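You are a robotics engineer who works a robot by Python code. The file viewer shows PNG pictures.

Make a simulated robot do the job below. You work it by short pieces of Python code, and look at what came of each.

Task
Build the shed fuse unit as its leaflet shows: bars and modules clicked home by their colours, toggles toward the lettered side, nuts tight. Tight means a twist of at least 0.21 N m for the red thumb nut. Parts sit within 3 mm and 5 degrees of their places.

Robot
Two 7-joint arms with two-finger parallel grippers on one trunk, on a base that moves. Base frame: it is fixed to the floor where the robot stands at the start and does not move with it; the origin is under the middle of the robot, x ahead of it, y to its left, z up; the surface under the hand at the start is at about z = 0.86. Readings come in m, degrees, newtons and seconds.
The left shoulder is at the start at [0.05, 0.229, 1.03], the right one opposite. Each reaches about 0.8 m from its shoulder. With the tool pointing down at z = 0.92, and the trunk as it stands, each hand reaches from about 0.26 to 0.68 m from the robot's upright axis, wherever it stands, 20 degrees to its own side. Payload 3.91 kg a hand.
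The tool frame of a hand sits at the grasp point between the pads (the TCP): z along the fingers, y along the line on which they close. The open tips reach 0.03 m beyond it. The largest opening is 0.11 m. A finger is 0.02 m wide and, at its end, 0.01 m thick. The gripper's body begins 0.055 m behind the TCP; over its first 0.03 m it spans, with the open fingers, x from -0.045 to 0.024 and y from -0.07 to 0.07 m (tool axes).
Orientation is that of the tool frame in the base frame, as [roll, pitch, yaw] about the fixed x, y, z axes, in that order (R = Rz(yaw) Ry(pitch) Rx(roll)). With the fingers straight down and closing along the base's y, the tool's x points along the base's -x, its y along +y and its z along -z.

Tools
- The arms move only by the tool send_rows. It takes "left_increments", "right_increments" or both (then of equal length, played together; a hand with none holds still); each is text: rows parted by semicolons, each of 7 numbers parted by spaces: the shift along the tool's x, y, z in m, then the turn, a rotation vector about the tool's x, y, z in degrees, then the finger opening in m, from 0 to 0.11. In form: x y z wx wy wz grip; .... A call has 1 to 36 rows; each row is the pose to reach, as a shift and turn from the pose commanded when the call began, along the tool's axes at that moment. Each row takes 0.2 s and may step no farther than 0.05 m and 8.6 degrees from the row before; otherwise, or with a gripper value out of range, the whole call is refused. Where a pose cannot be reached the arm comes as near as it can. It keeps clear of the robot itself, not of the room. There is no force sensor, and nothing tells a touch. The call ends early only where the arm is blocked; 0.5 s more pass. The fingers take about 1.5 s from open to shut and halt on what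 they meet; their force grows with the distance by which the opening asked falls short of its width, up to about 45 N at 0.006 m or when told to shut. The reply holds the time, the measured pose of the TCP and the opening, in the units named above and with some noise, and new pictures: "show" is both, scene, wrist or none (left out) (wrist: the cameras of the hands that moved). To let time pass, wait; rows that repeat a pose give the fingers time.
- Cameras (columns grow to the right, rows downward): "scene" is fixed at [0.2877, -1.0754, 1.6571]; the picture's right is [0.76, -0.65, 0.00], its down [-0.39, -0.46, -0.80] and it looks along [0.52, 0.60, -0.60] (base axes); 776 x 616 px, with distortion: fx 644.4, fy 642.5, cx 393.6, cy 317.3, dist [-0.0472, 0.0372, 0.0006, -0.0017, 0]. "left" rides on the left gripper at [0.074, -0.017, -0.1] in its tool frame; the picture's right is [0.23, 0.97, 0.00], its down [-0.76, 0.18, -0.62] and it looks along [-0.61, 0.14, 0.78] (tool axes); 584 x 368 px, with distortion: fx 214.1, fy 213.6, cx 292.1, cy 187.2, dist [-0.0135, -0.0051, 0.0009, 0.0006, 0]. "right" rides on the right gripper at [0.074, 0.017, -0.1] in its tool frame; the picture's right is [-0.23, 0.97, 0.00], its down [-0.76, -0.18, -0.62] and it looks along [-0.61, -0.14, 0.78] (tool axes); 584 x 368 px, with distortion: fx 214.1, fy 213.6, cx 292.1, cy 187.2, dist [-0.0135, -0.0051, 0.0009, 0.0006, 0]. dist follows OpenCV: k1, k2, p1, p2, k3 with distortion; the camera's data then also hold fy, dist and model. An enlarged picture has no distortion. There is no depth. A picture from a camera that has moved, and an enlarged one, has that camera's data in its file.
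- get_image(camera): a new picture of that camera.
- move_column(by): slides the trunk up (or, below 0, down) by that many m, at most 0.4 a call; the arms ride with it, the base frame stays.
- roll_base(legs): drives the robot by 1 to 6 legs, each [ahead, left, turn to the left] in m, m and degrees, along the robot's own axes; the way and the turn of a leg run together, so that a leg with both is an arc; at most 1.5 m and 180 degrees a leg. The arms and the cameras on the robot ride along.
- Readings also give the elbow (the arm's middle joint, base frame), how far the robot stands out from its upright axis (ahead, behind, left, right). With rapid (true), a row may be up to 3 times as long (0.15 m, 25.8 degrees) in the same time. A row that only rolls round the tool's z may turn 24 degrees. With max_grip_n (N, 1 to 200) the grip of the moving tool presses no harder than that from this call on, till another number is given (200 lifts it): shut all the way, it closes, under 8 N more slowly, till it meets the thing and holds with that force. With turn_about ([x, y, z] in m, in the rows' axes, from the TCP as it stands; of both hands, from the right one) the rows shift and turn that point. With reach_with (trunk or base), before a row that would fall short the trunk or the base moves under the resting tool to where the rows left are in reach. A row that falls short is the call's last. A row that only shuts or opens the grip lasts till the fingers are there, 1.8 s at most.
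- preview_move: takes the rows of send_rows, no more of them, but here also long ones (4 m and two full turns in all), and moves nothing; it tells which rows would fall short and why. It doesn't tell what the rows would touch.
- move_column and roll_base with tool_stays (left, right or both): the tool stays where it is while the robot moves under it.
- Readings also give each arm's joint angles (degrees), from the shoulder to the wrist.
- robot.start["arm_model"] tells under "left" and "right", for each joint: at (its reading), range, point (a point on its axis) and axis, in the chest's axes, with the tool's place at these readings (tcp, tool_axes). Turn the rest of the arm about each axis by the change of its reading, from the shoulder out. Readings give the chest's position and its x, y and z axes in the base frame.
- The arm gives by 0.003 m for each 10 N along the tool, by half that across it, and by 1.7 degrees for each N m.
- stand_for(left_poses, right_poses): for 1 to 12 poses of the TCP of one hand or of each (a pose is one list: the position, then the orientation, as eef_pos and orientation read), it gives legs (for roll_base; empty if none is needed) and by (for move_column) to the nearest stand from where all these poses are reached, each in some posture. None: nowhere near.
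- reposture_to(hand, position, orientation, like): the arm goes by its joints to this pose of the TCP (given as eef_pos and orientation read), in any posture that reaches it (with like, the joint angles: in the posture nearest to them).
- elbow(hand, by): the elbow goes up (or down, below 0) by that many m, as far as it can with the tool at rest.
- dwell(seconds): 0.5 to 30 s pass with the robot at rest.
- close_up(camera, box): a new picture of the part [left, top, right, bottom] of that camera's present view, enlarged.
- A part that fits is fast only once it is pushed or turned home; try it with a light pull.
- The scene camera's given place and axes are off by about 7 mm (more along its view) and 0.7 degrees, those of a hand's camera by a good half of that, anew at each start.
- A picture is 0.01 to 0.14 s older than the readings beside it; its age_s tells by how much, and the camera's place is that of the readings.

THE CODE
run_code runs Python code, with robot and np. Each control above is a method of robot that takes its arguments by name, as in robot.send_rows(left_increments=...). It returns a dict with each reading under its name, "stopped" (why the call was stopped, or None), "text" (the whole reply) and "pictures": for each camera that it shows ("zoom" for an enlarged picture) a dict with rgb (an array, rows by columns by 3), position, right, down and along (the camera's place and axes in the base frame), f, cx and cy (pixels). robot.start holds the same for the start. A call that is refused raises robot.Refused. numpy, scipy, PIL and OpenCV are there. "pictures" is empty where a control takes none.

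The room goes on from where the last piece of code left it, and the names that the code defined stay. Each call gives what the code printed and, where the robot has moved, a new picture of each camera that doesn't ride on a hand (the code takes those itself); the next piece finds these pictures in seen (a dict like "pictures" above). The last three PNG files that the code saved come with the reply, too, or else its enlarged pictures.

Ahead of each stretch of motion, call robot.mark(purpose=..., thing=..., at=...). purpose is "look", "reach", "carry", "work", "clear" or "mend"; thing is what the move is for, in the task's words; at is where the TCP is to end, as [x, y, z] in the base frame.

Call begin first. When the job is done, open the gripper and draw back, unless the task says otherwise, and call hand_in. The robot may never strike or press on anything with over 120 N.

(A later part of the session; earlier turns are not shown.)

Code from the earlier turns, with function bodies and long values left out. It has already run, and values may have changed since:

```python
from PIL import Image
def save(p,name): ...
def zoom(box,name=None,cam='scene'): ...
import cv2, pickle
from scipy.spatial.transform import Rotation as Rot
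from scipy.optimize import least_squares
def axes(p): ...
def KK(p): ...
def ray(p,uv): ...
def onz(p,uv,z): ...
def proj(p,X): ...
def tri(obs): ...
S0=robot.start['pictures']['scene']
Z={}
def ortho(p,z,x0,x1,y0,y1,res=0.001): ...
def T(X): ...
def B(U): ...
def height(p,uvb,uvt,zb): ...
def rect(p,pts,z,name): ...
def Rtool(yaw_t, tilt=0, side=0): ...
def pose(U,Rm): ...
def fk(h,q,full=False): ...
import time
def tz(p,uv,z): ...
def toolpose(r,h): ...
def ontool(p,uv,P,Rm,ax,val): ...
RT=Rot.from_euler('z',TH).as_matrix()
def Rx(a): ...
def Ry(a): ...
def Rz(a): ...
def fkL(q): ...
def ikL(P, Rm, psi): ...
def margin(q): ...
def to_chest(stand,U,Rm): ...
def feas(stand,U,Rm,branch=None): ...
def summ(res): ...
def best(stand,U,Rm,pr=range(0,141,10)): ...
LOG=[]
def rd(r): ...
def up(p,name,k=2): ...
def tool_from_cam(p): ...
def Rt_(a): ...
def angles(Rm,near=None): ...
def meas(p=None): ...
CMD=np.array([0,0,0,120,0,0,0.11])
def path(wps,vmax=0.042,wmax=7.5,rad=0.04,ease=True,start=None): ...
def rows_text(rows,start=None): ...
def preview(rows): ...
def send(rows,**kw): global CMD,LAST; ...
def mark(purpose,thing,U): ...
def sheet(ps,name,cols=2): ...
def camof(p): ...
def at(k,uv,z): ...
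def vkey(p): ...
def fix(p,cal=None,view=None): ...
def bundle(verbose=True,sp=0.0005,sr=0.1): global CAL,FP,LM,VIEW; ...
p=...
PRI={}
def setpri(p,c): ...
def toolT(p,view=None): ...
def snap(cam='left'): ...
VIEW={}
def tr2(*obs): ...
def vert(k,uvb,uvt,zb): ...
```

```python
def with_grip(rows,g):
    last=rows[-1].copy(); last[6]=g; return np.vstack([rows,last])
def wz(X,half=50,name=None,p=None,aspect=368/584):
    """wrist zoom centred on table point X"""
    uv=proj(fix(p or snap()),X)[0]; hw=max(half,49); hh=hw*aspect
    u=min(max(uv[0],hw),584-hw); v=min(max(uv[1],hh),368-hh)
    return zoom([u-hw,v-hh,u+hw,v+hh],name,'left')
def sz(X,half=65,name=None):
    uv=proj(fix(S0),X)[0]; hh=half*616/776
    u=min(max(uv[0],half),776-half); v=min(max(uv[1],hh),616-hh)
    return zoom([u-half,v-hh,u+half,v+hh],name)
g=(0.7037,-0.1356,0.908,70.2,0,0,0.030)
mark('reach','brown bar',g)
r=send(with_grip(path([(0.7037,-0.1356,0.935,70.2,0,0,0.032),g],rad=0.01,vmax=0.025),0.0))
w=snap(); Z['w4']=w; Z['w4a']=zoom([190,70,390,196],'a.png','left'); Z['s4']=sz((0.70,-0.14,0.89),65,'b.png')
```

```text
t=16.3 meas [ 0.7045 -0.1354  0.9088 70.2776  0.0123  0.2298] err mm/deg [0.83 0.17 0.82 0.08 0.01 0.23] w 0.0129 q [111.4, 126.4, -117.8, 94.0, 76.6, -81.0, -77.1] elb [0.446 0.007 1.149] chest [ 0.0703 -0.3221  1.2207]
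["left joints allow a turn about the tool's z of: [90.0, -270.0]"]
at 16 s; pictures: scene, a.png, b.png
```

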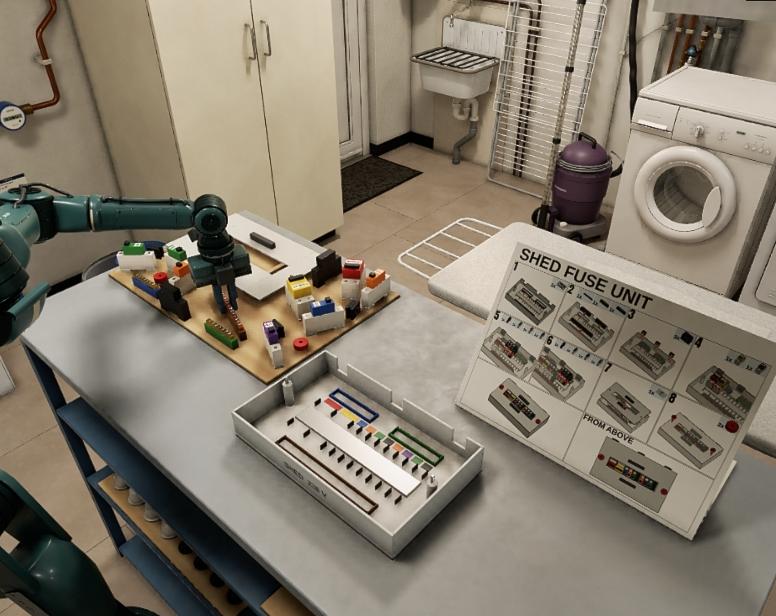

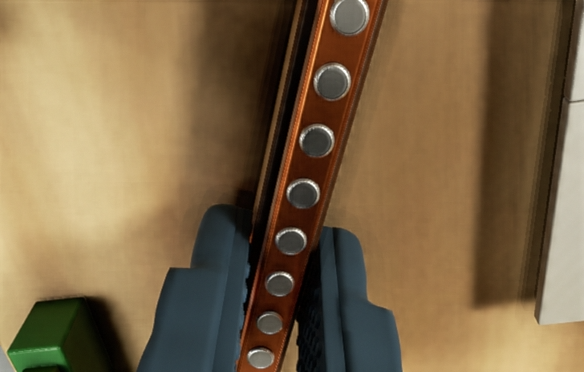

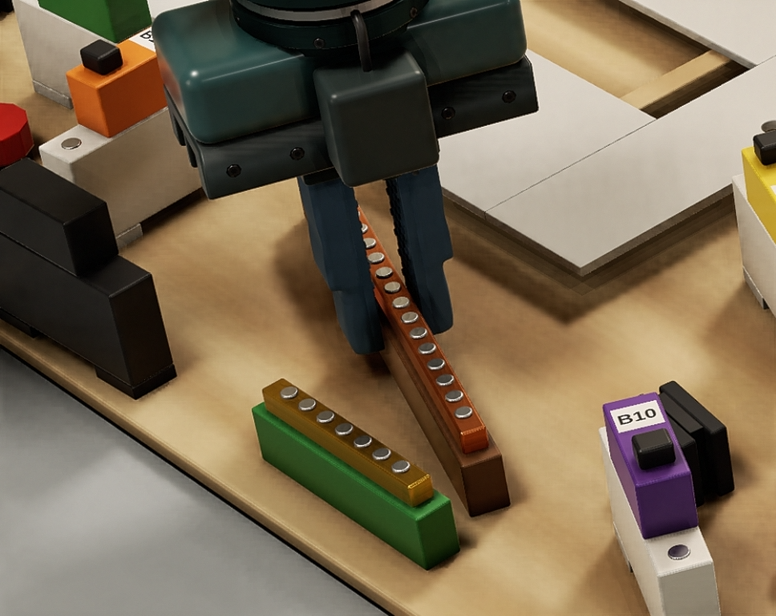

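```python
BOX=np.array([0.61615,-0.5881,0.8684,0.22])  # u,v,floor z,yaw
def tobox(X,b=None):
    b=BOX if b is None else b; return (np.array(X)-b[:3])@Rz(np.radians(b[3]))
def frombox(X,b=None):
    b=BOX if b is None else b; return np.array(X)@Rz(np.radians(b[3])).T+b[:3]
def bx(k,uv,h=0): return (tobox(at(k,uv,BOX[2]+h))*1000).round(1)
print('near div',[bx(p,uv)[:2].tolist() for p,uv in [('c1',(156,355)),('c1',(294,458)),('c1',(438,565)),('b3',(56,36)),('b3',(104,72)),('b3',(154,109)),('b3',(204,146)),('b3',(256,184)),('b3',(308,223)),('b3',(362,263)),('b3',(417,303))]])
print('far div',[bx(p,uv)[:2].tolist() for p,uv in [('c1',(393,185)),('c1',(531,281)),('c1',(675,380)),('c2',(361,475)),('c2',(437,528)),('c2',(514,581)),('c3',(163,287)),('c3',(243,343)),('c3',(325,400)),('c3',(408,458)),('c3',(494,518))]])
print('div other corners',bx('c1',(442,149)),bx('c1',(387,181)),vert('c1',(393,185),(388,152),BOX[2]))
print('rail',bx('c1',(217,283)),bx('b3',(481,264)),bx('b3',(561,188)),vert('b3',(481,264),(480,251),BOX[2]))
print('blue frame',bx('c2',(121,144)),bx('c2',(473,379)),bx('c2',(551,313)),'inner',bx('c2',(203,105)),vert('c2',(121,144),(120,129),BOX[2]))
print('green frame',bx('c3',(199,138)),bx('c3',(603,406)),bx('c3',(681,335)),'inner',bx('c3',(282,88)))
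print('brown',bx('b3',(325,311)),'inner',bx('c1',(131,467)), 'wrist',bx('w2a',(73,162),0.003),bx('w2a',(129,174),0.003),bx('w2b',(33,311),0.006),bx('w2b',(76,317),0.006))
print('patch red',bx('c2',(74,186)),bx('c2',(116,155)),bx('c2',(239,237)),bx('c2',(198,268)),'yellow',bx('c2',(212,281)),bx('c2',(253,249)),bx('c2',(382,335)),bx('c2',(341,366)))
print('patch blue',bx('c2',(356,377)),bx('c2',(398,344)),bx('c2',(457,383)),bx('c2',(415,416)),'black',bx('c3',(478,404)),bx('c3',(520,366)),bx('c3',(586,410)))
print('notches',[bx(p,uv,0.0476).tolist() for p,uv in [('b1',(622,67)),('b1',(678,107)),('b2',(203,2)),('b2',(268,48)),('b2',(543,213)),('b2',(617,263))]])
for n in ['nl','fl','nr','studL','studR']: print(n,tobox(LM[n])*1000)
print('post top',tr2(('b1',(346,212)),('w2c',(253,127))))
```

```text
near div [[-37.9, 119.7], [-38.1, 79.6], [-38.1, 39.5], [-37.8, 19.5], [-38.0, -0.6], [-38.0, -20.8], [-38.0, -40.7], [-37.8, -60.8], [-38.0, -80.7], [-38.0, -100.8], [-37.8, -120.7]]
far div [[24.3, 119.4], [24.2, 79.3], [24.2, 39.4], [24.3, 19.4], [24.2, -0.8], [24.2, -20.7], [24.5, -40.7], [24.4, -60.7], [24.3, -80.8], [24.2, -100.7], [24.1, -120.9]]
div other corners [ 37.8 119.5   0. ] [ 24.3 121.1   0. ] (array([ 0.64  , -0.4686,  0.8684]), np.float64(0.0093))
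rail [-17.2 125.4   0. ] [ -16.8 -125.3    0. ] [  17.3 -125.3    0. ] (array([ 0.5998, -0.7135,  0.8684]), np.float64(0.0056))
blue frame [ 56.6 119.4   0. ] [56.6 20.5 -0. ] [79.7 21.2 -0. ] inner [ 75.7 115.1   0. ] (array([ 0.6723, -0.4685,  0.8684]), np.float64(0.0042))
green frame [ 56.4 -20.9   0. ] [  56.7 -119.6    0. ] [  79.2 -119.9    0. ] inner [ 76.6 -24.3  -0. ]
brown [ -56.1 -103.9    0. ] inner [-60.1 101.2  -0. ] wrist [-79.1 104.6   3. ] [-56.5 105.1   3. ] [ -79.6 -104.4    6. ] [ -56.5 -104.     6. ]
patch red [ 41.9 117.7   0. ] [ 53.7 117.9   0. ] [53.8 82.3 -0. ] [42.3 82.3  0. ] yellow [41.6 77.6 -0. ] [53.3 77.9 -0. ] [53.4 42.   0. ] [42.1 42.2  0. ]
patch blue [41.9 38.   0. ] [53.7 38.   0. ] [53.8 22.1  0. ] [42.1 22.2 -0. ] black [  42.  -102.3    0. ] [  53.9 -102.4    0. ] [  54.  -117.9    0. ]
notches [[104.0, 143.3, 47.6], [102.1, 115.9, 47.6], [104.1, 13.7, 47.6], [102.1, -14.2, 47.6], [103.4, -116.7, 47.6], [102.1, -143.8, 47.6]]
nl [-104.3235  174.3647   47.6666]
fl [104.3925 174.4924  47.5266]
nr [-103.4762 -174.4388   47.6457]
studL [  0.0474 158.1412  61.8316]
studR [  -0.0672 -158.0944   61.7969]
post top (array([ 0.6158, -0.4299,  0.9157]), array([0.09, 0.09]))
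at 16 s; pictures: none, as the robot has not moved
```

```python
def bpose(x,y,z,yaw,tilt=0,side=0,g=0.0):
    P=frombox([x,y,0]); return np.array([P[0],P[1],z,yaw+BOX[3],tilt,side,g])
tg=bpose(-0.068,0,0.908,90)
mark('carry','brown bar',tg)
hv=tg.copy(); hv[2]+=0.011
up1=CMD.copy(); up1[2]=1.0; up2=hv.copy(); up2[2]=1.0
rows=path([up1,up2,hv],rad=[0.035,0.05]); print(len(rows),preview(rows))
r=send(rows)
w=snap(); Z['w5']=w; Z['w5a']=zoom([220,0,420,126],'a.png','left'); Z['w5b']=zoom([190,110,390,236],'b.png','left'); Z['s5']=sz(frombox([-0.068,0,0.02]),85,'c.png')
```

```text
17 every row is in reach
t=20.3 meas [ 0.5478 -0.5869  0.917  90.2437  0.1162  0.2222] err mm/deg [-0.39  1.48 -2.02  0.02  0.12  0.22] w 0.0129 q [95.4, 52.1, -118.7, 96.5, 90.7, -65.5, 14.6] elb [ 0.597 -0.317  1.231] chest [ 0.0703 -0.3221  1.221 ]
["left joints allow a turn about the tool's z of: [180.0, -150.0]"]
at 20 s; pictures: scene, a.png, b.png, c.png
```

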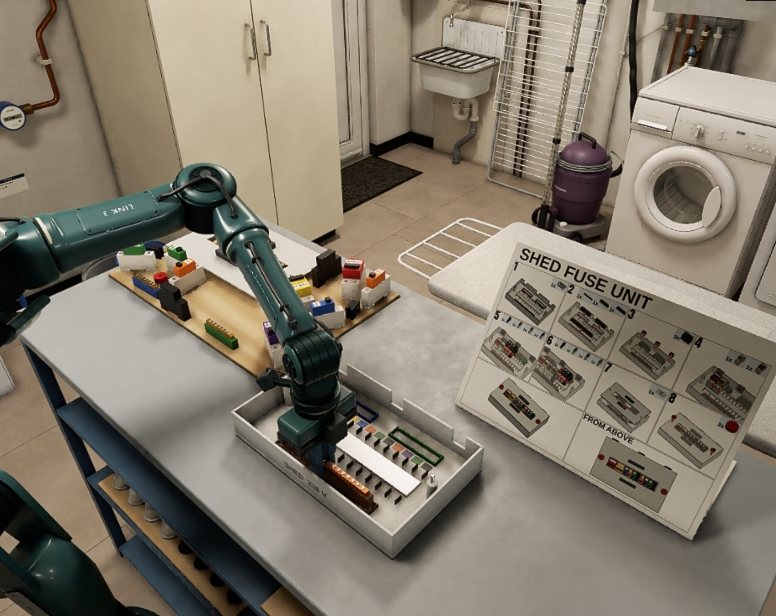

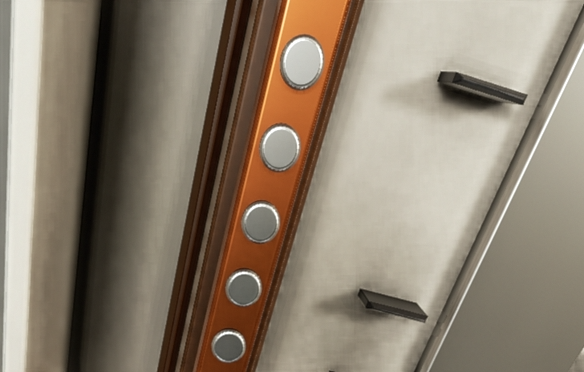

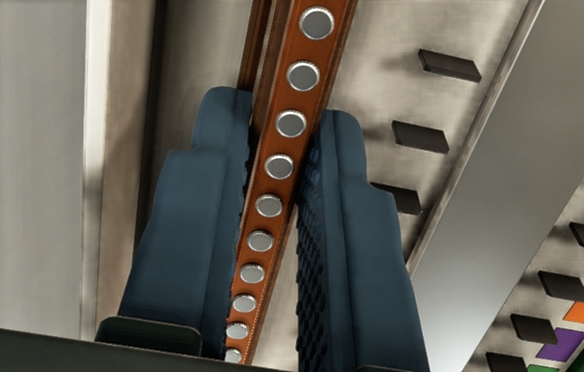

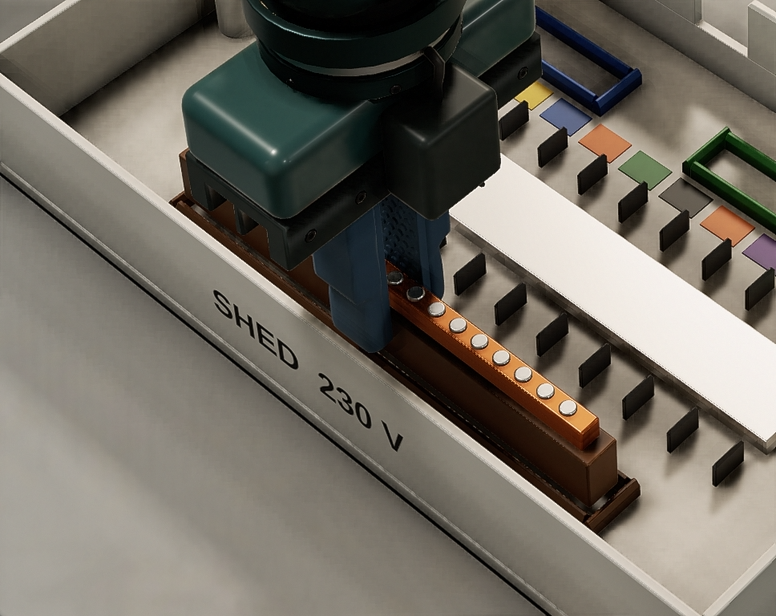

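```python
from scipy.ndimage import map_coordinates, gaussian_filter
def cub(c,h,fit=1,inner=0): return dict(c=np.array(c,float)/1000,h=np.array(h,float)/1000,fit=fit,inner=inner)
DIVY=np.array([120,80,40,20,0,-20,-40,-60,-80,-100,-120])*1.002
SLOTY=(DIVY[:-1]+DIVY[1:])/2
def box_model():
    C=[];F=[]
    for y in DIVY:
        for s in (-1,1): C.append(cub((s*31.05,y,4.6),(6.9,0.75,4.6)))
    C.append(cub((0,0,2.8),(17.2,125.3,2.8),0))
    for (x,y,hl) in [(68,70,49.4),(68,-70.2,49.4),(-68,0,104.3)]:
        for s in (-1,1):
            C.append(cub((x+s*9.7,y,2.8),(1.8,hl,2.8),0)); C.append(cub((x,y+s*(hl-1.8),2.8),(11.5,1.8,2.8),0))
    C.append(cub((-103,0,20),(1.5,174.5,27.6),0))
    for s in (-1,1):
        C.append(cub((0,s*173,20),(104.5,1.5,27.6),0)); C.append(cub((0,s*158.1,23.8),(7.5,7.5,23.8),0))
        C.append(cub((103,s*65,20),(1.5,51,27.6),0)); C.append(cub((103,s*159.2,20),(1.5,15.3,27.6),0))
    C.append(cub((103,0,6),(1.5,174.5,13.6),0))
    for i,y in enumerate(SLOTY):
        hw=17.85 if i<2 else 7.9
        F.append(np.array([[42,y-hw,0.2],[53.8,y-hw,0.2],[53.8,y+hw,0.2],[42,y+hw,0.2]])/1000)
    return dict(C=C,F=F)
def hand_model(wd):
    y=wd*500; C=[]
    for s in (-1,1):
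        C.append(cub((0,s*(y+5.2),15.5),(10.6,5.8,15.2),0)); C.append(cub((0,s*(y+7.8),-22),(11,8.5,23.5),0)); C.append(cub((0,s*(y+10),-50),(13,12,8),0))
    C.append(cub((0,0,-100),(25.5,73,46),0)); C.append(cub((-33,0,-85),(14,20,28),0))
    return dict(C=C,F=[])
def circ(c,r,n=10): a=np.arange(n)*2*np.pi/n; return (np.array(c,float)+np.c_[r*np.cos(a),r*np.sin(a),0*a])/1000
def bar_model(L):  # long axis y, origin at bottom centre
    n=int(round((L-20)/10)); F=[circ((0,(i-(n-1)/2)*10,31.0),2.9) for i in range(n)]
    return dict(C=[cub((0,0,10.9),(6.6,L/2-0.3,10.9),1,0.5),cub((0,0,26),(4.2,L/2-5.3,4.2),1,0.0)],F=F)
def samples(model,P,Rm,cam,step=7):
    o=(np.array(cam['position'])-P)@Rm; pts=[];dirs=[];ws=[]
    def add(a,b,wt,mn=2,mg=0.12):
        Lp=np.linalg.norm(b-a)*cam['f']/np.linalg.norm((a+b)/2-o); n=int(min(40,max(mn,Lp/step)))
        m=min(mg,0.0015/np.linalg.norm(b-a))
        for t in (np.linspace(m,1-m,n) if n>1 else [0.5]): pts.append(a+(b-a)*t); dirs.append((b-a)/np.linalg.norm(b-a)); ws.append(wt)
    for c in model['C']:
        if not c['fit']: continue
        for ax in range(3):
            i,j=[k for k in range(3) if k!=ax]
            for si in (-1,1):
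                for sj in (-1,1):
                    vi=si*(o[i]-c['c'][i])>c['h'][i]; vj=sj*(o[j]-c['c'][j])>c['h'][j]
                    if not(vi or vj) or (vi and vj and not c['inner']): continue
                    a=c['c'].copy(); a[i]+=si*c['h'][i]; a[j]+=sj*c['h'][j]; b=a.copy(); a[ax]-=c['h'][ax]; b[ax]+=c['h'][ax]
                    if c['h'][ax]>0.001: add(a,b,c['inner'] if vi and vj else c['fit'])
    for f in model['F']:
        for k in range(len(f)): add(f[k],f[(k+1)%len(f)],1,2 if len(f)==4 else 1)
    return np.array(pts).reshape(-1,3),np.array(dirs).reshape(-1,3),np.array(ws)
def occluded(X,o,objs):
    occ=np.zeros(len(X),bool)
    for m,P,Rm in objs:
        ol=(o-P)@Rm; D=(X-P)@Rm-ol; Ln=np.linalg.norm(D,axis=1); D=np.where(np.abs(D)<1e-9,1e-9,D)
        for c in m['C']:
            h=c['h']-0.00005; t1=(c['c']-h-ol)/D; t2=(c['c']+h-ol)/D
            tn=np.minimum(t1,t2).max(1); tf=np.maximum(t1,t2).min(1)
            occ|=(tn<tf)&(tn>0)&(tn<1-0.0003/Ln)
    return occ
def pjf(cam,X):
    if 'dist' in cam: return proj(cam,X)
    c=(X-cam['position'])@np.array([cam['right'],cam['down'],cam['along']]).T
    return c[:,:2]/c[:,2:]*cam['f']+[cam['cx'],cam['cy']]
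def search(img,uv,nr,Rr):
    s=np.arange(-Rr-1,Rr+1.01,0.5); tg=np.c_[-nr[:,1],nr[:,0]]; prof=0
    for t in (-1.5,0,1.5):
        q=uv[:,None,:]+s[None,:,None]*nr[:,None,:]+t*tg[:,None,:]
        prof=prof+np.stack([map_coordinates(img[...,c],[q[...,1],q[...,0]],order=1,mode='nearest') for c in range(3)],-1)/3
    g=np.linalg.norm(prof[:,2:]-prof[:,:-2],axis=2); sm=s[1:-1]
    pk=np.zeros_like(g); pk[:,1:-1]=np.where((g[:,1:-1]>=g[:,2:])&(g[:,1:-1]>g[:,:-2]),g[:,1:-1],0)
    i=np.clip((np.sqrt(pk)*np.exp(-sm**2/(2*(0.8*Rr)**2))).argmax(1),1,len(sm)-2); k=np.arange(len(i))
    a,b,c=g[k,i-1],g[k,i],g[k,i+1]; d=sm[i]+0.5*np.clip(0.5*(a-c)/np.minimum(a-2*b+c,-1e-6),-1,1)
    return d,pk[k,i]
def pert(P,Rm,d): return P+Rm@d[:3],Rm@Rot.from_rotvec(d[3:]).as_matrix()
PLACED=[]  # (model,P,R) of parts at rest, as occluders
def fit(pics,part=None,held=True,sig=(1.5,1.5,1.5,1,1,1),vsig=(0.6,0.1),usebox=True,name='a.png',wd=None,rads=(1.6,1.0,0.6,0.45),hand=True,static=(),cols=2,quiet=False):
    """part=(model,P,R) in the table frame; returns fitted part pose and tool pose"""
    wp=[p for p in pics if camof(p)=='left']; wd=LAST['left_width'] if wd is None else wd
    P0,R0_=CMD[:3].copy(),RT.T@Rt_(CMD[3:6])
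    x=np.zeros(12); bm=box_model(); BP,BR=BOX[:3],Rz(np.radians(BOX[3])); hm=hand_model(wd)
    if wp: P0,R0_=toolT(wp[0],{})
    imgs=[gaussian_filter(np.sqrt(p['rgb'].astype(np.float32))*16,(0.7,0.7,0)) for p in pics]
    def state(x):
        Pt,Rt=P0+x[:3],Rot.from_rotvec(x[3:6]).as_matrix()@R0_
        cams=[fix(p,None,{vkey(p):x[:6]}) for p in pics]
        if part is None: return Pt,Rt,None,None,cams
        Pp,Rp=pert(part[1],part[2],x[6:])
        if held: dR=Rt@R0_.T; Pp=Pt+dR@(Pp-P0); Rp=dR@Rp
        return Pt,Rt,Pp,Rp,cams
    S=np.r_[[vsig[0]/1000]*3,[np.radians(vsig[1])]*3,np.array(sig[:3])/1000,np.radians(sig[3:])]
    for rad in rads:
        Pt,Rt,Pp,Rp,cams=state(x); objs=[(bm,BP,BR)]+PLACED+list(static)+([(hm,Pt,Rt)] if hand else [])+([(part[0],Pp,Rp)] if part else []); M=[]
        for ci,(cam,img) in enumerate(zip(cams,imgs)):
            L_=([(0,bm,BP,BR)] if usebox else [])+[(0,)+tuple(s) for s in static]+([(1,part[0],Pp,Rp)] if part else [])
            for kind,m,P,Rm in L_:
                pts,dirs,ws=samples(m,P,Rm,cam)
                if not len(pts): continue
                X=pts@Rm.T+P; dep=(X-cam['position'])@cam['along']; uv=pjf(cam,X); H,W_=img.shape[:2]
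                ok=(dep>0.02)&(uv[:,0]>6)&(uv[:,0]<W_-6)&(uv[:,1]>6)&(uv[:,1]<H-6)
                ok[ok]=~occluded(X[ok],cam['position'],objs)
                if ok.sum()<2: continue
                t=pjf(cam,X[ok]+dirs[ok]@Rm.T*2e-4)-uv[ok]; t/=np.linalg.norm(t,axis=1)[:,None]; nr=np.c_[-t[:,1],t[:,0]]
                ppm=cam['f']/np.median(dep[ok])/1000
                d,g=search(img,uv[ok],nr,max(2,round(rad*ppm)))
                wt=ws[ok]*np.clip((g-2)/10,0,1)/np.maximum(0.7,0.12*cam['f']/dep[ok]/1000)
                M.append((ci,kind,pts[ok] if kind else X[ok],uv[ok]+nr*d[:,None],nr,wt,ppm))
        def res(x):
            Pt,Rt,Pp,Rp,cams=state(x); out=[]
            for ci,kind,pts,uvm,nr,wt,_ in M:
                if kind==0 and camof(pics[ci])=='scene': continue
                out.append(((pjf(cams[ci],pts@Rp.T+Pp if kind else pts)-uvm)*nr).sum(1)*wt)
            return np.concatenate(out+[[0]])
        def res2(x):
            e=res(x); c=1.0 if rad<0.7 else 2.0
            return np.r_[np.sign(e)*np.sqrt(c*c*np.log1p((e/c)**2))*0.5,x/S]
        s=least_squares(res2,x,x_scale=S); x=s.x
    Pt,Rt,Pp,Rp,cams=state(x); ims=[p['rgb'].copy() for p in pics]; rep=[]
    for ci,kind,pts,uvm,nr,wt,ppm in M:
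        uv=pjf(cams[ci],pts@Rp.T+Pp if kind else pts); e=((uv-uvm)*nr).sum(1)
        rep.append('%d%s n=%d med=%.2fmm'%(ci,'bP'[kind],(wt>0).sum(),np.median(np.abs(e[wt>0]))/ppm if (wt>0).any() else 0))
        for q,w_ in zip(uv,wt): cv2.circle(ims[ci],(int(round(q[0]*8)),int(round(q[1]*8))),7,((0,255,0) if kind else (0,200,255)) if w_>0 else (255,0,255),-1,cv2.LINE_AA,3)
    if name: sheet(ims,name,cols)
    sd=np.sqrt(np.diag(np.linalg.inv(s.jac.T@s.jac)))
    if not quiet:
        print(rep); print('tool dev mm',(x[:3]*1000).round(2),'deg',np.degrees(x[3:6]).round(2))
        if part: print('part dev mm',(x[6:9]*1000).round(2),'deg',np.degrees(x[9:]).round(2),'sd',(sd[6:9]*1000).round(2),np.degrees(sd[9:]).round(2)); print('part in box mm',(tobox(Pp)*1000).round(2),'rpy',Rot.from_matrix(BR.T@Rp).as_euler('xyz',degrees=True).round(2))
    return Pp,Rp,Pt,Rt
Z['s5b']=sz(frombox([-0.068,-0.07,0.02]),65)
pm=bar_model(200)
F=fit([Z['w5a'],Z['w5b'],Z['s5'],Z['s5b']],(pm,frombox([-0.068,0,0.011]),Rz(np.radians(BOX[3]))),sig=(0.7,1.5,1,1,0.5,0.4))
```

```text
['0b n=50 med=0.05mm', '0P n=105 med=0.08mm', '1b n=120 med=0.06mm', '1P n=124 med=0.15mm', '2b n=317 med=0.27mm', '2P n=195 med=0.17mm', '3b n=360 med=0.28mm', '3P n=211 med=0.14mm']
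tool dev mm [-0.36 -0.45 -1.89] deg [0.06 0.   0.07]
part dev mm [-0.65  0.48 -0.4 ] deg [ 0.14  1.03 -0.12] sd [0.06 0.11 0.12] [0.15 0.13 0.05]
part in box mm [-69.01   0.08   8.7 ] rpy [ 0.21  1.04 -0.04]
at 20 s; pictures: a.png
```

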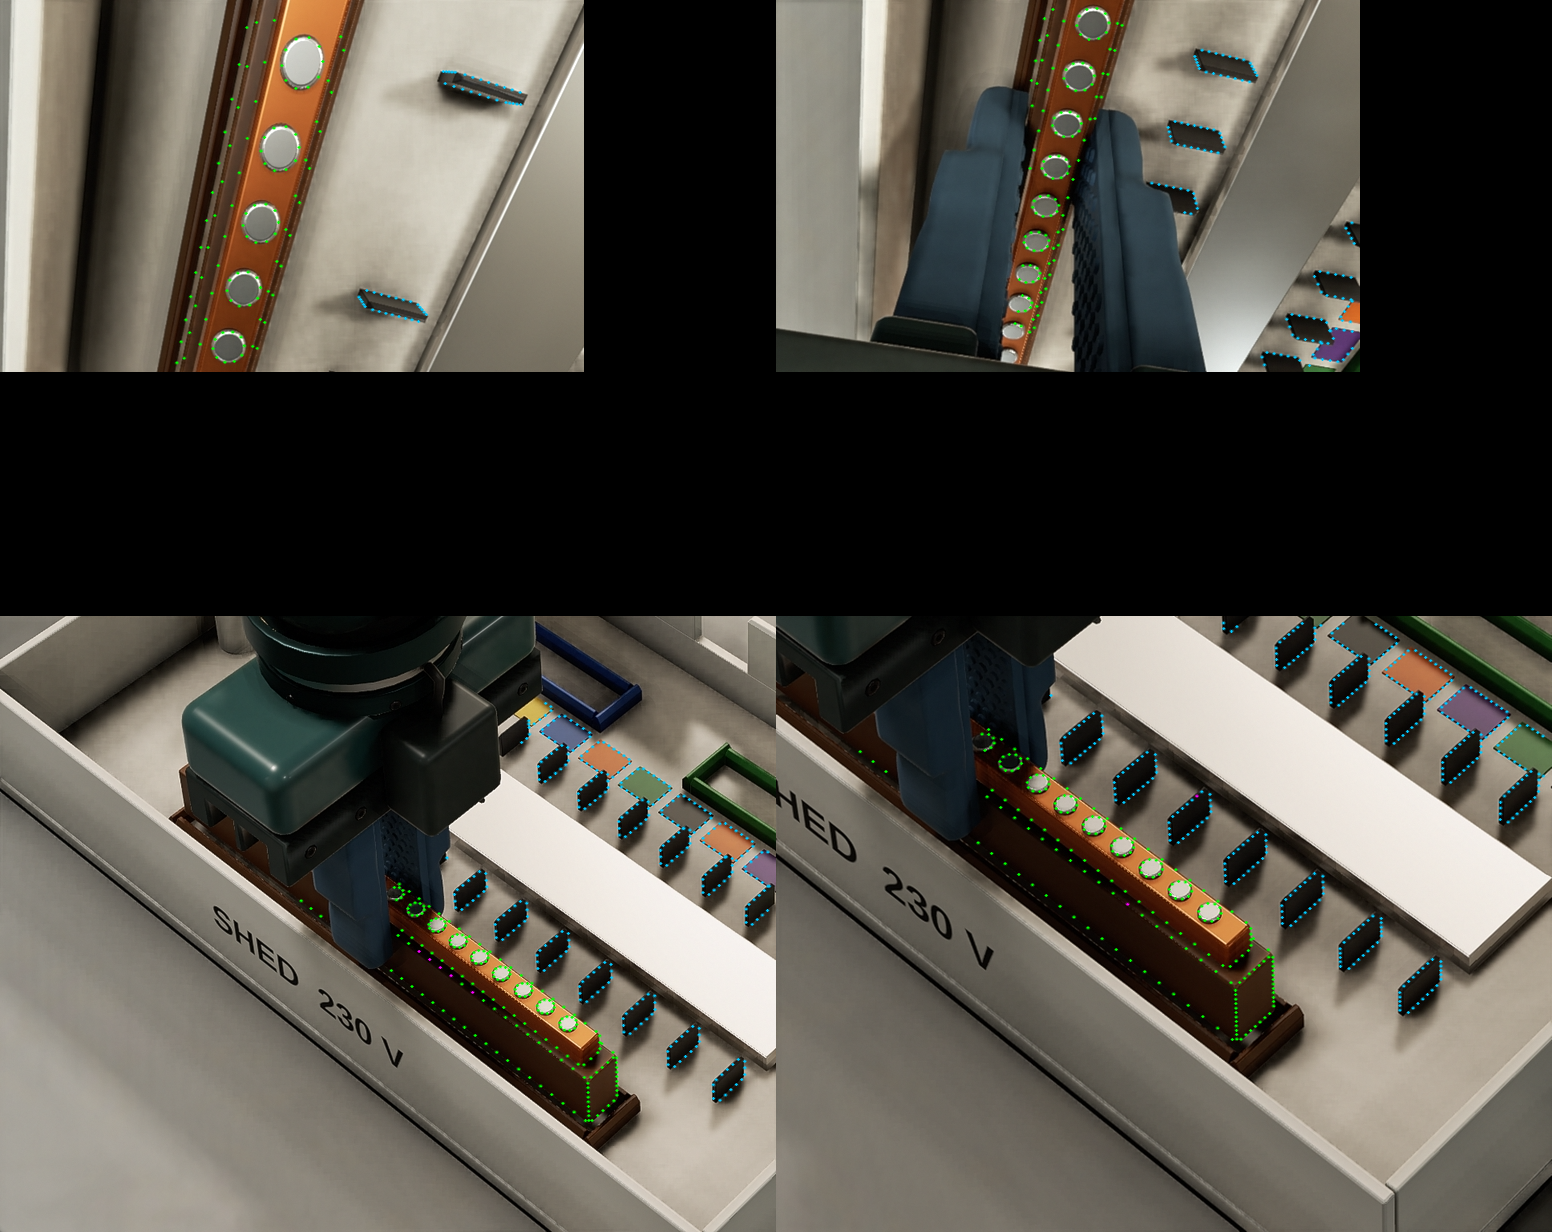

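```python
import inspect
def fit(pics,part=None,held=True,sig=(1.5,1.5,1.5,1,1,1),vsig=(0.8,0.1),usebox=True,name='a.png',wd=None,rads=(1.6,1.0,0.6,0.45),hand=True,static=(),cols=2,quiet=False,x0=None,show=None):
    """part=(model,P,R) in the table frame; returns fitted part pose and tool pose"""
    wp=[p for p in pics if camof(p)=='left']; wd=LAST['left_width'] if wd is None else wd
    P0,R0_=CMD[:3].copy(),RT.T@Rt_(CMD[3:6])
    x=np.zeros(15); bm=box_model(); BP,BR=BOX[:3],Rz(np.radians(BOX[3])); hm=hand_model(wd)
    if x0 is not None: x[:3]=x0
    xp=x.copy()
    if wp: P0,R0_=toolT(wp[0],{})
    imgs=[gaussian_filter(np.sqrt(p['rgb'].astype(np.float32))*16,(0.7,0.7,0)) for p in pics]
    def state(x):
        Pt,Rt=P0+x[:3],Rot.from_rotvec(x[3:6]).as_matrix()@R0_
        cams=[fix(p,None,{vkey(p):x[:6]}) for p in pics]
        for c,p in zip(cams,pics):
            if camof(p)=='scene': c['position']=c['position']+x[12:15]
        if part is None: return Pt,Rt,None,None,cams
        Pp,Rp=pert(part[1],part[2],x[6:12])
        if held: dR=Rt@R0_.T; Pp=Pt+dR@(Pp-P0); Rp=dR@Rp
        return Pt,Rt,Pp,Rp,cams
    S=np.r_[np.ones(3)*vsig[0]/1000,[np.radians(vsig[1])]*3,np.array(sig[:3])/1000,np.radians(sig[3:]),[0.0004 if usebox else 1e-6]*3]
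    for rad in rads:
        Pt,Rt,Pp,Rp,cams=state(x); objs=[(bm,BP,BR)]+PLACED+list(static)+([(hm,Pt,Rt)] if hand else [])+([(part[0],Pp,Rp)] if part else []); M=[]
        for ci,(cam,img) in enumerate(zip(cams,imgs)):
            L_=([(0,bm,BP,BR)] if usebox else [])+[(0,)+tuple(s) for s in static]+([(1,part[0],Pp,Rp)] if part else [])
            for kind,m,P,Rm in L_:
                pts,dirs,ws=samples(m,P,Rm,cam)
                if not len(pts): continue
                X=pts@Rm.T+P; dep=(X-cam['position'])@cam['along']; uv=pjf(cam,X); H,W_=img.shape[:2]
                ok=(dep>0.02)&(uv[:,0]>6)&(uv[:,0]<W_-6)&(uv[:,1]>6)&(uv[:,1]<H-6)
                ok[ok]=~occluded(X[ok],cam['position'],objs)
                if ok.sum()<2: continue
                t=pjf(cam,X[ok]+dirs[ok]@Rm.T*2e-4)-uv[ok]; t/=np.linalg.norm(t,axis=1)[:,None]; nr=np.c_[-t[:,1],t[:,0]]
                ppm=cam['f']/np.median(dep[ok])/1000
                d,g=search(img,uv[ok],nr,max(2,round(rad*ppm)))
                wt=ws[ok]*np.clip((g-2)/10,0,1)/np.maximum(0.7,0.12*cam['f']/dep[ok]/1000)
                M.append((ci,kind,pts[ok] if kind else X[ok],uv[ok]+nr*d[:,None],nr,wt,ppm))
        def res2(x):
            Pt,Rt,Pp,Rp,cams=state(x)
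            e=np.concatenate([((pjf(cams[ci],pts@Rp.T+Pp if kind else pts)-uvm)*nr).sum(1)*wt for ci,kind,pts,uvm,nr,wt,_ in M]); c=1.0 if rad<0.7 else 2.0
            return np.r_[np.sign(e)*np.sqrt(c*c*np.log1p((e/c)**2))*0.5,(x-xp)/S]
        s=least_squares(res2,x,x_scale=S); x=s.x
    Pt,Rt,Pp,Rp,cams=state(x); ims=[p['rgb'].copy() for p in pics]; rep=[]
    for ci,kind,pts,uvm,nr,wt,ppm in M:
        uv=pjf(cams[ci],pts@Rp.T+Pp if kind else pts); e=((uv-uvm)*nr).sum(1)
        rep.append('%d%s:%d/%.2f'%(ci,'bP'[kind],(wt>0).sum(),np.median(np.abs(e[wt>0]))/ppm if (wt>0).any() else 0))
        for q,w_ in zip(uv,wt): cv2.circle(ims[ci],(int(round(q[0]*8)),int(round(q[1]*8))),7,((0,255,0) if kind else (0,200,255)) if w_>0 else (255,0,255),-1,cv2.LINE_AA,3)
    if name:
        idx=show if show is not None else range(len(pics))
        wi=[ims[i] for i in idx if camof(pics[i])=='left']; si=[ims[i] for i in idx if camof(pics[i])=='scene'][:1]
        col=np.vstack(wi[:2]) if wi else None
        parts=([col] if col is not None else [])+si; h=max(a.shape[0] for a in parts)
        Image.fromarray(np.hstack([np.pad(a,((0,h-a.shape[0]),(0,0),(0,0))) for a in parts])).save(name)
    sd=np.sqrt(np.diag(np.linalg.inv(s.jac.T@s.jac)))
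    if not quiet:
        print(' '.join(rep)); print('tool dev mm',(x[:3]*1000).round(2),'deg',np.degrees(x[3:6]).round(2),'scene',(x[12:]*1000).round(2))
        if part:
            print('part dev mm',(x[6:9]*1000).round(2),'deg',np.degrees(x[9:12]).round(2),'sd',(sd[6:9]*1000).round(2),np.degrees(sd[9:12]).round(2))
            if usebox: print('part in box mm',(tobox(Pp)*1000).round(2),'rpy',Rot.from_matrix(BR.T@Rp).as_euler('xyz',degrees=True).round(2))
            else: print('part',Pp,'rpy',Rot.from_matrix(Rp).as_euler('xyz',degrees=True).round(2))
    return Pp,Rp,Pt,Rt
def bar_model(L):
    n=int(round((L-20)/10)); F=[circ((0,(i-(n-1)/2)*10,31.0),2.9) for i in range(n)]
    return dict(C=[cub((0,0,10.9),(6.8,L/2-0.3,10.9),0.6,0.3),cub((0,0,26),(4.0,L/2-5.3,4.2),1,0.0)],F=F)
pm=bar_model(200); RB=Rz(np.radians(BOX[3]))
F=fit([Z['w5a'],Z['w5b'],Z['s5'],Z['s5b']],(pm,frombox([-0.068,0,0.011]),RB),sig=(0.7,1.5,1,1,0.2,0.4),name=None)
e=tobox(F[0])-[-0.068,0,0]
mark('work','brown bar',CMD[:3]-[0,0,e[2]])
a=CMD.copy(); a[:2]-=e[:2]; a[2]-=0.002; b=a.copy(); b[2]=CMD[2]-e[2]-0.005
r=send(path([a,b],vmax=0.004,rad=0.001))
def boxpics(Xs,half=65):
    w=snap(); return [zoom([220,0,420,126],None,'left'),zoom([200,110,400,236],None,'left'),sz(Xs,half)]
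pics=boxpics(frombox([-0.068,-0.06,0.02]))
F=fit(pics,(pm,frombox([-0.068,0,0.001]),RB),held=False,sig=(0.7,1.5,2,1,0.3,0.4),vsig=(2,0.15),x0=(0,0,0.003),rads=(3,2,1,0.6,0.45))
```

```text
0b:50/0.06 0P:105/0.13 1b:116/0.06 1P:125/0.17 2b:317/0.12 2P:196/0.16 3b:360/0.11 3P:211/0.14
tool dev mm [-0.4  -0.46 -2.02] deg [ 0.09 -0.03  0.05] scene [ 0.08 -0.32 -0.12]
part dev mm [-0.16  0.49 -0.56] deg [ 0.22  0.25 -0.09] sd [0.08 0.12 0.13] [0.15 0.15 0.05]
part in box mm [-68.54   0.09   8.41] rpy [ 0.31  0.21 -0.03]
t=21.7 meas [ 0.5477 -0.587   0.91   90.2205  0.0159 -0.0081] err mm/deg [-0.96  1.45  4.4   0.    0.02 -0.01] w 0.0129 q [94.2, 51.7, -118.7, 95.8, 90.1, -64.6, 14.6] elb [ 0.596 -0.321  1.226] chest [ 0.0683 -0.321   1.2216]
["left joints allow a turn about the tool's z of: [180.0, -150.0]"]
0b:52/0.06 0P:105/0.08 1b:127/0.07 1P:125/0.12 2b:367/0.11 2P:179/0.14
tool dev mm [-0.65 -0.31  3.59] deg [ 0.09 -0.25  0.06] scene [ 0.07 -0.31 -0.07]
part dev mm [-0.23  0.16 -0.29] deg [ 0.28  0.33 -0.01] sd [0.12 0.13 0.15] [0.16 0.2  0.07]
part in box mm [-68.23   0.16   0.71] rpy [ 0.28  0.33 -0.01]
at 22 s; pictures: scene, a.png
```

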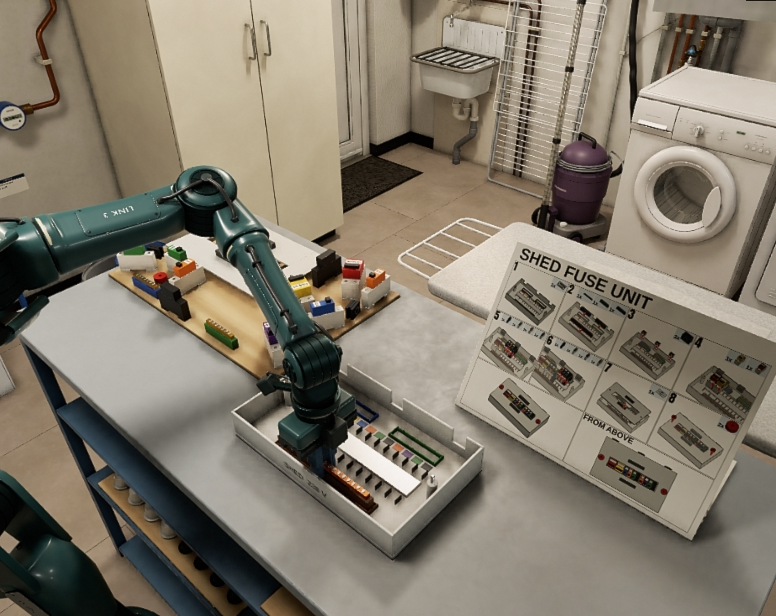

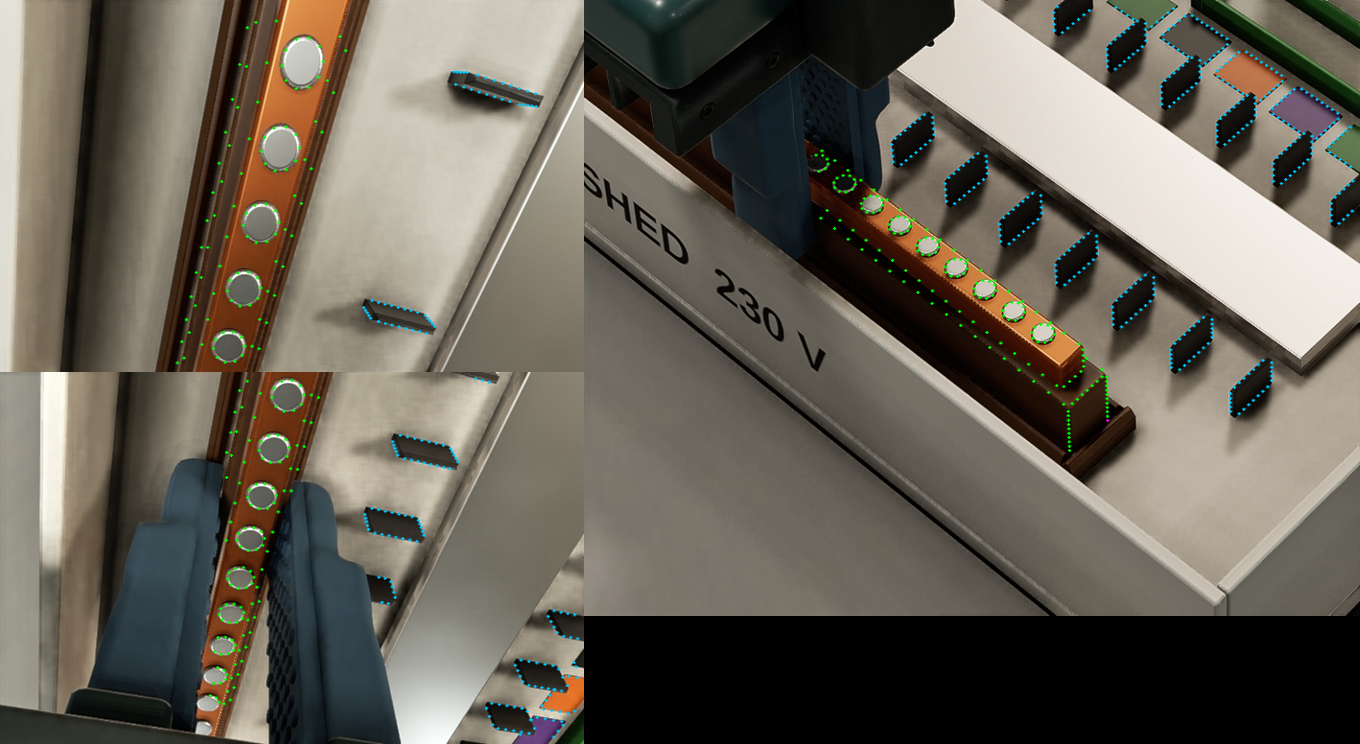

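```python
zn=F[2][2]; print(zn)
a=CMD.copy(); a[2]=zn+0.003
r=send(path([a],vmax=0.006))
pics=boxpics(frombox([-0.068,-0.06,0.02]))
F2=fit(pics,(pm,frombox([-0.068,0,0.001]),RB),held=False,sig=(0.7,1.5,2,1,0.3,0.4),vsig=(2,0.15),x0=(0,0,-0.002),rads=(3,2,1,0.6,0.45))
```

```text
0.9091799013440439
t=22.4 meas [ 0.5478 -0.587   0.9099 90.2163  0.0451  0.027 ] err mm/deg [-0.92  1.48 -2.25 -0.    0.05  0.03] w 0.0129 q [94.3, 51.8, -118.6, 96.0, 90.0, -64.7, 14.7] elb [ 0.599 -0.321  1.226] chest [ 0.0691 -0.3209  1.2207]
["left joints allow a turn about the tool's z of: [180.0, -150.0]"]
0b:52/0.06 0P:105/0.09 1b:127/0.07 1P:125/0.12 2b:367/0.10 2P:179/0.16
tool dev mm [-0.62 -0.32 -3.01] deg [ 0.11 -0.22  0.05] scene [ 0.06 -0.31 -0.07]
part dev mm [-0.23  0.18 -0.27] deg [ 0.3   0.33 -0.02] sd [0.12 0.13 0.15] [0.16 0.2  0.07]
part in box mm [-68.23   0.18   0.73] rpy [ 0.3   0.33 -0.01]
at 22 s; pictures: scene, a.png
```

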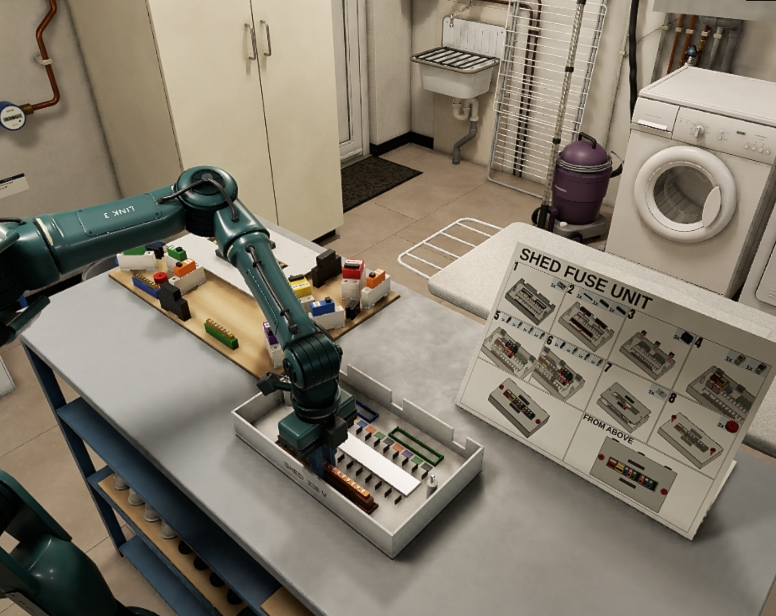

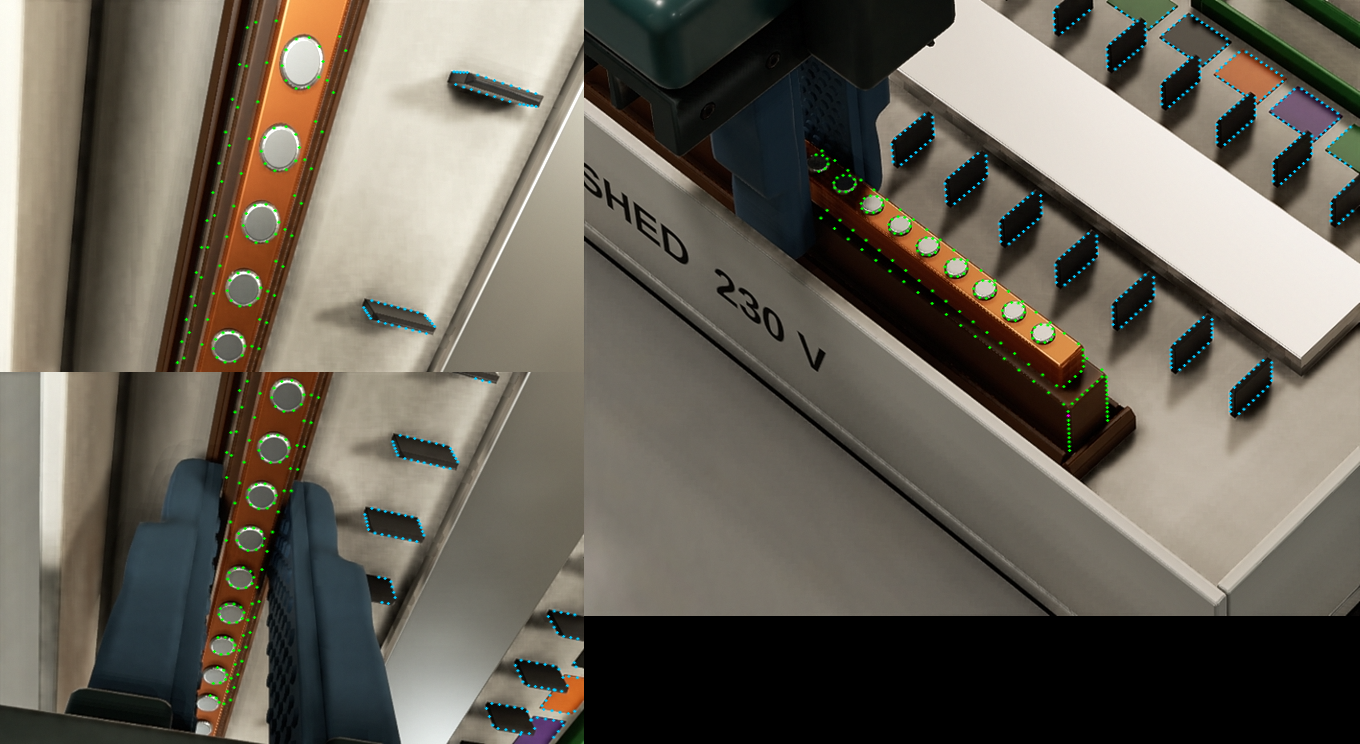

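```python
for lg in LOG[2:]:
    Pq,Rq,_=fkL(lg['left_joint angles']); print(lg['time'],'FK',T(np.array(lg['chest position'])+np.array(lg['chest axes']).T@Pq),'eef',T(lg['left_eef_pos']),lg['left_orientation'],'chest',T(lg['chest position']), 'right',T(lg['right_eef_pos']))
pr2=robot.get_image(camera='right')['pictures']['right']; print(pr2['position'])
```

```text
8.2 FK [ 0.321  -0.6908  1.376 ] eef [ 0.3207 -0.691   1.3754] [179.9, -0.1, 126.9] chest [ 0.0689 -0.3216  1.2207] right [ 0.0203 -0.8212  1.3717]
11.5 FK [ 0.6102 -0.4696  1.041 ] eef [ 0.6108 -0.4683  1.0399] [179.9, -0.3, 97.7] chest [ 0.0689 -0.3221  1.2198] right [ 0.0202 -0.8211  1.3719]
14.4 FK [ 0.7012 -0.1347  0.95  ] eef [ 0.7004 -0.1344  0.9492] [-180.0, 0.0, 77.9] chest [ 0.0688 -0.3222  1.2201] right [ 0.0203 -0.8211  1.3719]
16.3 FK [ 0.7056 -0.1354  0.9079] eef [ 0.7045 -0.1354  0.9074] [-179.9, 0.0, 78.0] chest [ 0.0703 -0.3221  1.2207] right [ 0.0204 -0.8211  1.3719]
20.3 FK [ 0.5503 -0.588   0.9158] eef [ 0.5473 -0.5878  0.9158] [-180.0, -0.1, 98.1] chest [ 0.0703 -0.3221  1.221 ] right [ 0.0204 -0.8211  1.3719]
21.7 FK [ 0.5489 -0.5874  0.9084] eef [ 0.5486 -0.5875  0.9082] [179.9, 0.0, 98.1] chest [ 0.0683 -0.321   1.2216] right [ 0.0202 -0.8209  1.3721]
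22.4 FK [ 0.5492 -0.5871  0.9081] eef [ 0.5486 -0.5875  0.9082] [179.9, 0.0, 98.1] chest [ 0.0691 -0.3209  1.2207] right [ 0.0214 -0.8214  1.3728]
[ 0.0993 -0.7425  1.4747]
at 22 s; pictures: none, as the robot has not moved
```

```python
mark('clear','brown bar',CMD)
a=CMD.copy(); a[6]=0.024
r=send([a])
pics=boxpics(frombox([-0.068,-0.06,0.02]))
F3=fit(pics,(pm,frombox([-0.068,0,0.001]),RB),held=False,sig=(0.7,1.5,2,1,0.3,0.4),vsig=(2,0.15),x0=(0,0,-0.001),rads=(3,2,1,0.6,0.45))
```

```text
t=23.0 meas [ 0.5486 -0.5885  0.9118 90.292  -0.1078 -0.0039] err mm/deg [-0.14 -0.06 -0.34  0.07 -0.11 -0.  ] w 0.0241 q [94.4, 51.9, -118.5, 95.9, 90.1, -64.9, 14.6] elb [ 0.596 -0.32   1.228] chest [ 0.0691 -0.3209  1.221 ]
["left joints allow a turn about the tool's z of: [180.0, -150.0]"]
0b:51/0.04 0P:108/0.10 1b:126/0.07 1P:182/0.17 2b:362/0.11 2P:190/0.13
tool dev mm [ 0.36 -1.09 -0.69] deg [ 0.04 -0.22  0.05] scene [ 0.09 -0.29 -0.09]
part dev mm [ 0.01  0.18 -0.18] deg [ 0.24 -0.24 -0.05] sd [0.12 0.12 0.14] [0.15 0.21 0.06]
part in box mm [-67.99   0.18   0.82] rpy [ 0.24 -0.24 -0.05]
at 23 s; pictures: scene, a.png
```

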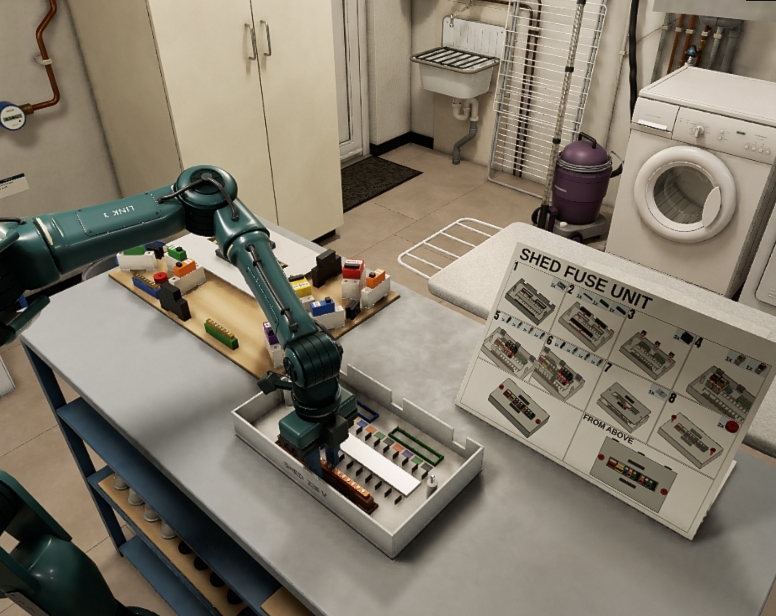

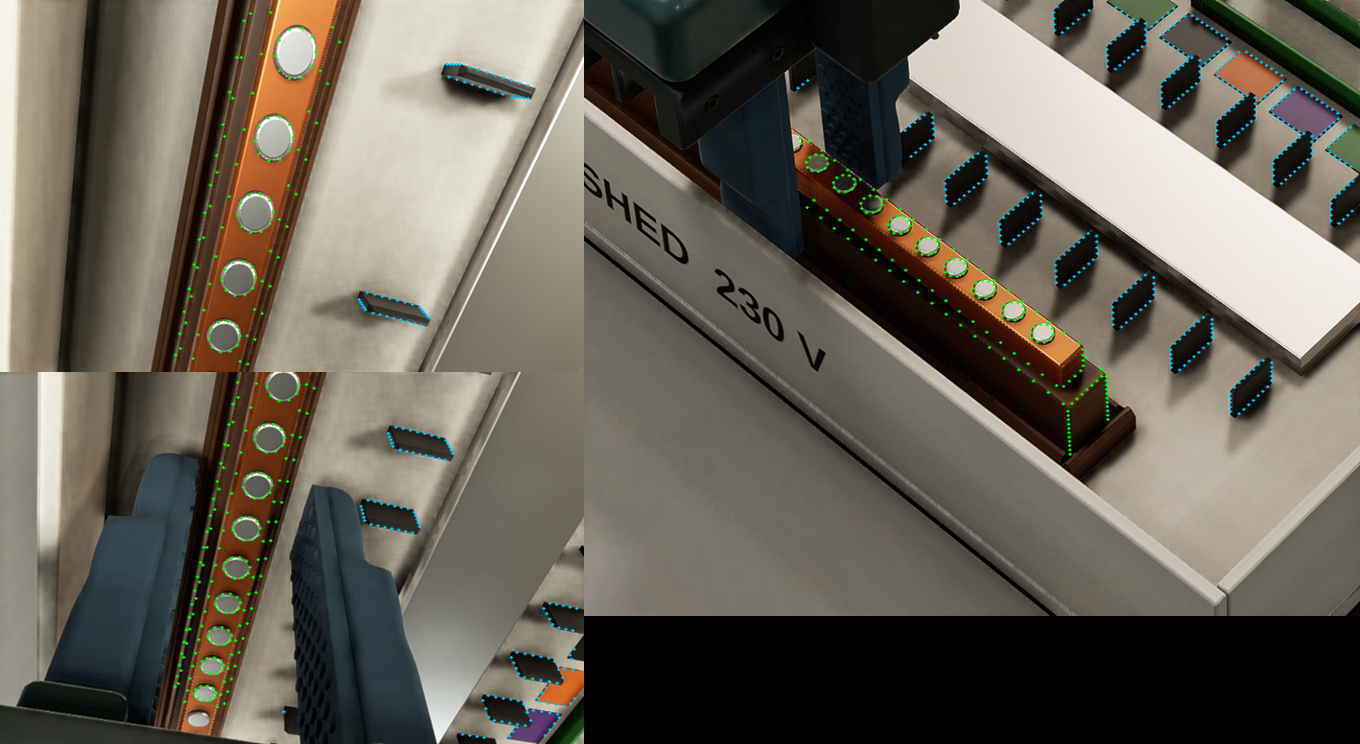

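```python
PLACED.append((pm,frombox([-0.068,0,0.0007]),RB))
ZB=0.8684
def Rzd(a): return Rz(np.radians(a))
pm90=bar_model(90)
a=at('tm',(122,302),0.8997); b=at('tm',(233,377),0.8997); print(a,b)
ang=np.degrees(np.arctan2(*(a-b)[1::-1])); c=(a+b)/2; c[2]=ZB+0.0004
Fg=fit([sz(c+[0,0,0.015])],(pm90,c,Rzd(ang-90)),held=False,sig=(1.5,1.5,0.01,0.01,0.01,1.5),usebox=False,hand=False)
a=LM['bb1']; b=LM['bb7']; ang=np.degrees(np.arctan2(*(a-b)[1::-1])); c=(a+b)/2; c[2]=ZB+0.0004
Fb=fit([sz(c+[0,0,0.015])],(pm90,c,Rzd(ang-90)),held=False,sig=(1.5,1.5,0.01,0.01,0.01,1.5),usebox=False,hand=False,name='b.png')
```

```text
[ 0.6439 -0.1636  0.8997] [ 0.644  -0.2238  0.8997]
0P:245/0.15
tool dev mm [0. 0. 0.] deg [0. 0. 0.] scene [ 0.  0. -0.]
part dev mm [-0.27 -0.05  0.  ] deg [-0.    0.    0.38] sd [0.06 0.11 0.01] [0.01 0.01 0.13]
part [ 0.6437 -0.1938  0.8688] rpy [-0.    0.    0.48]
0P:223/0.15
tool dev mm [0. 0. 0.] deg [0. 0. 0.] scene [ 0.  0. -0.]
part dev mm [-0.22 -0.18  0.  ] deg [-0.    0.   -0.02] sd [0.07 0.15 0.01] [0.01 0.01 0.16]
part [0.6374 0.0672 0.8688] rpy [-0.    0.    3.48]
at 23 s; pictures: a.png, b.png
```

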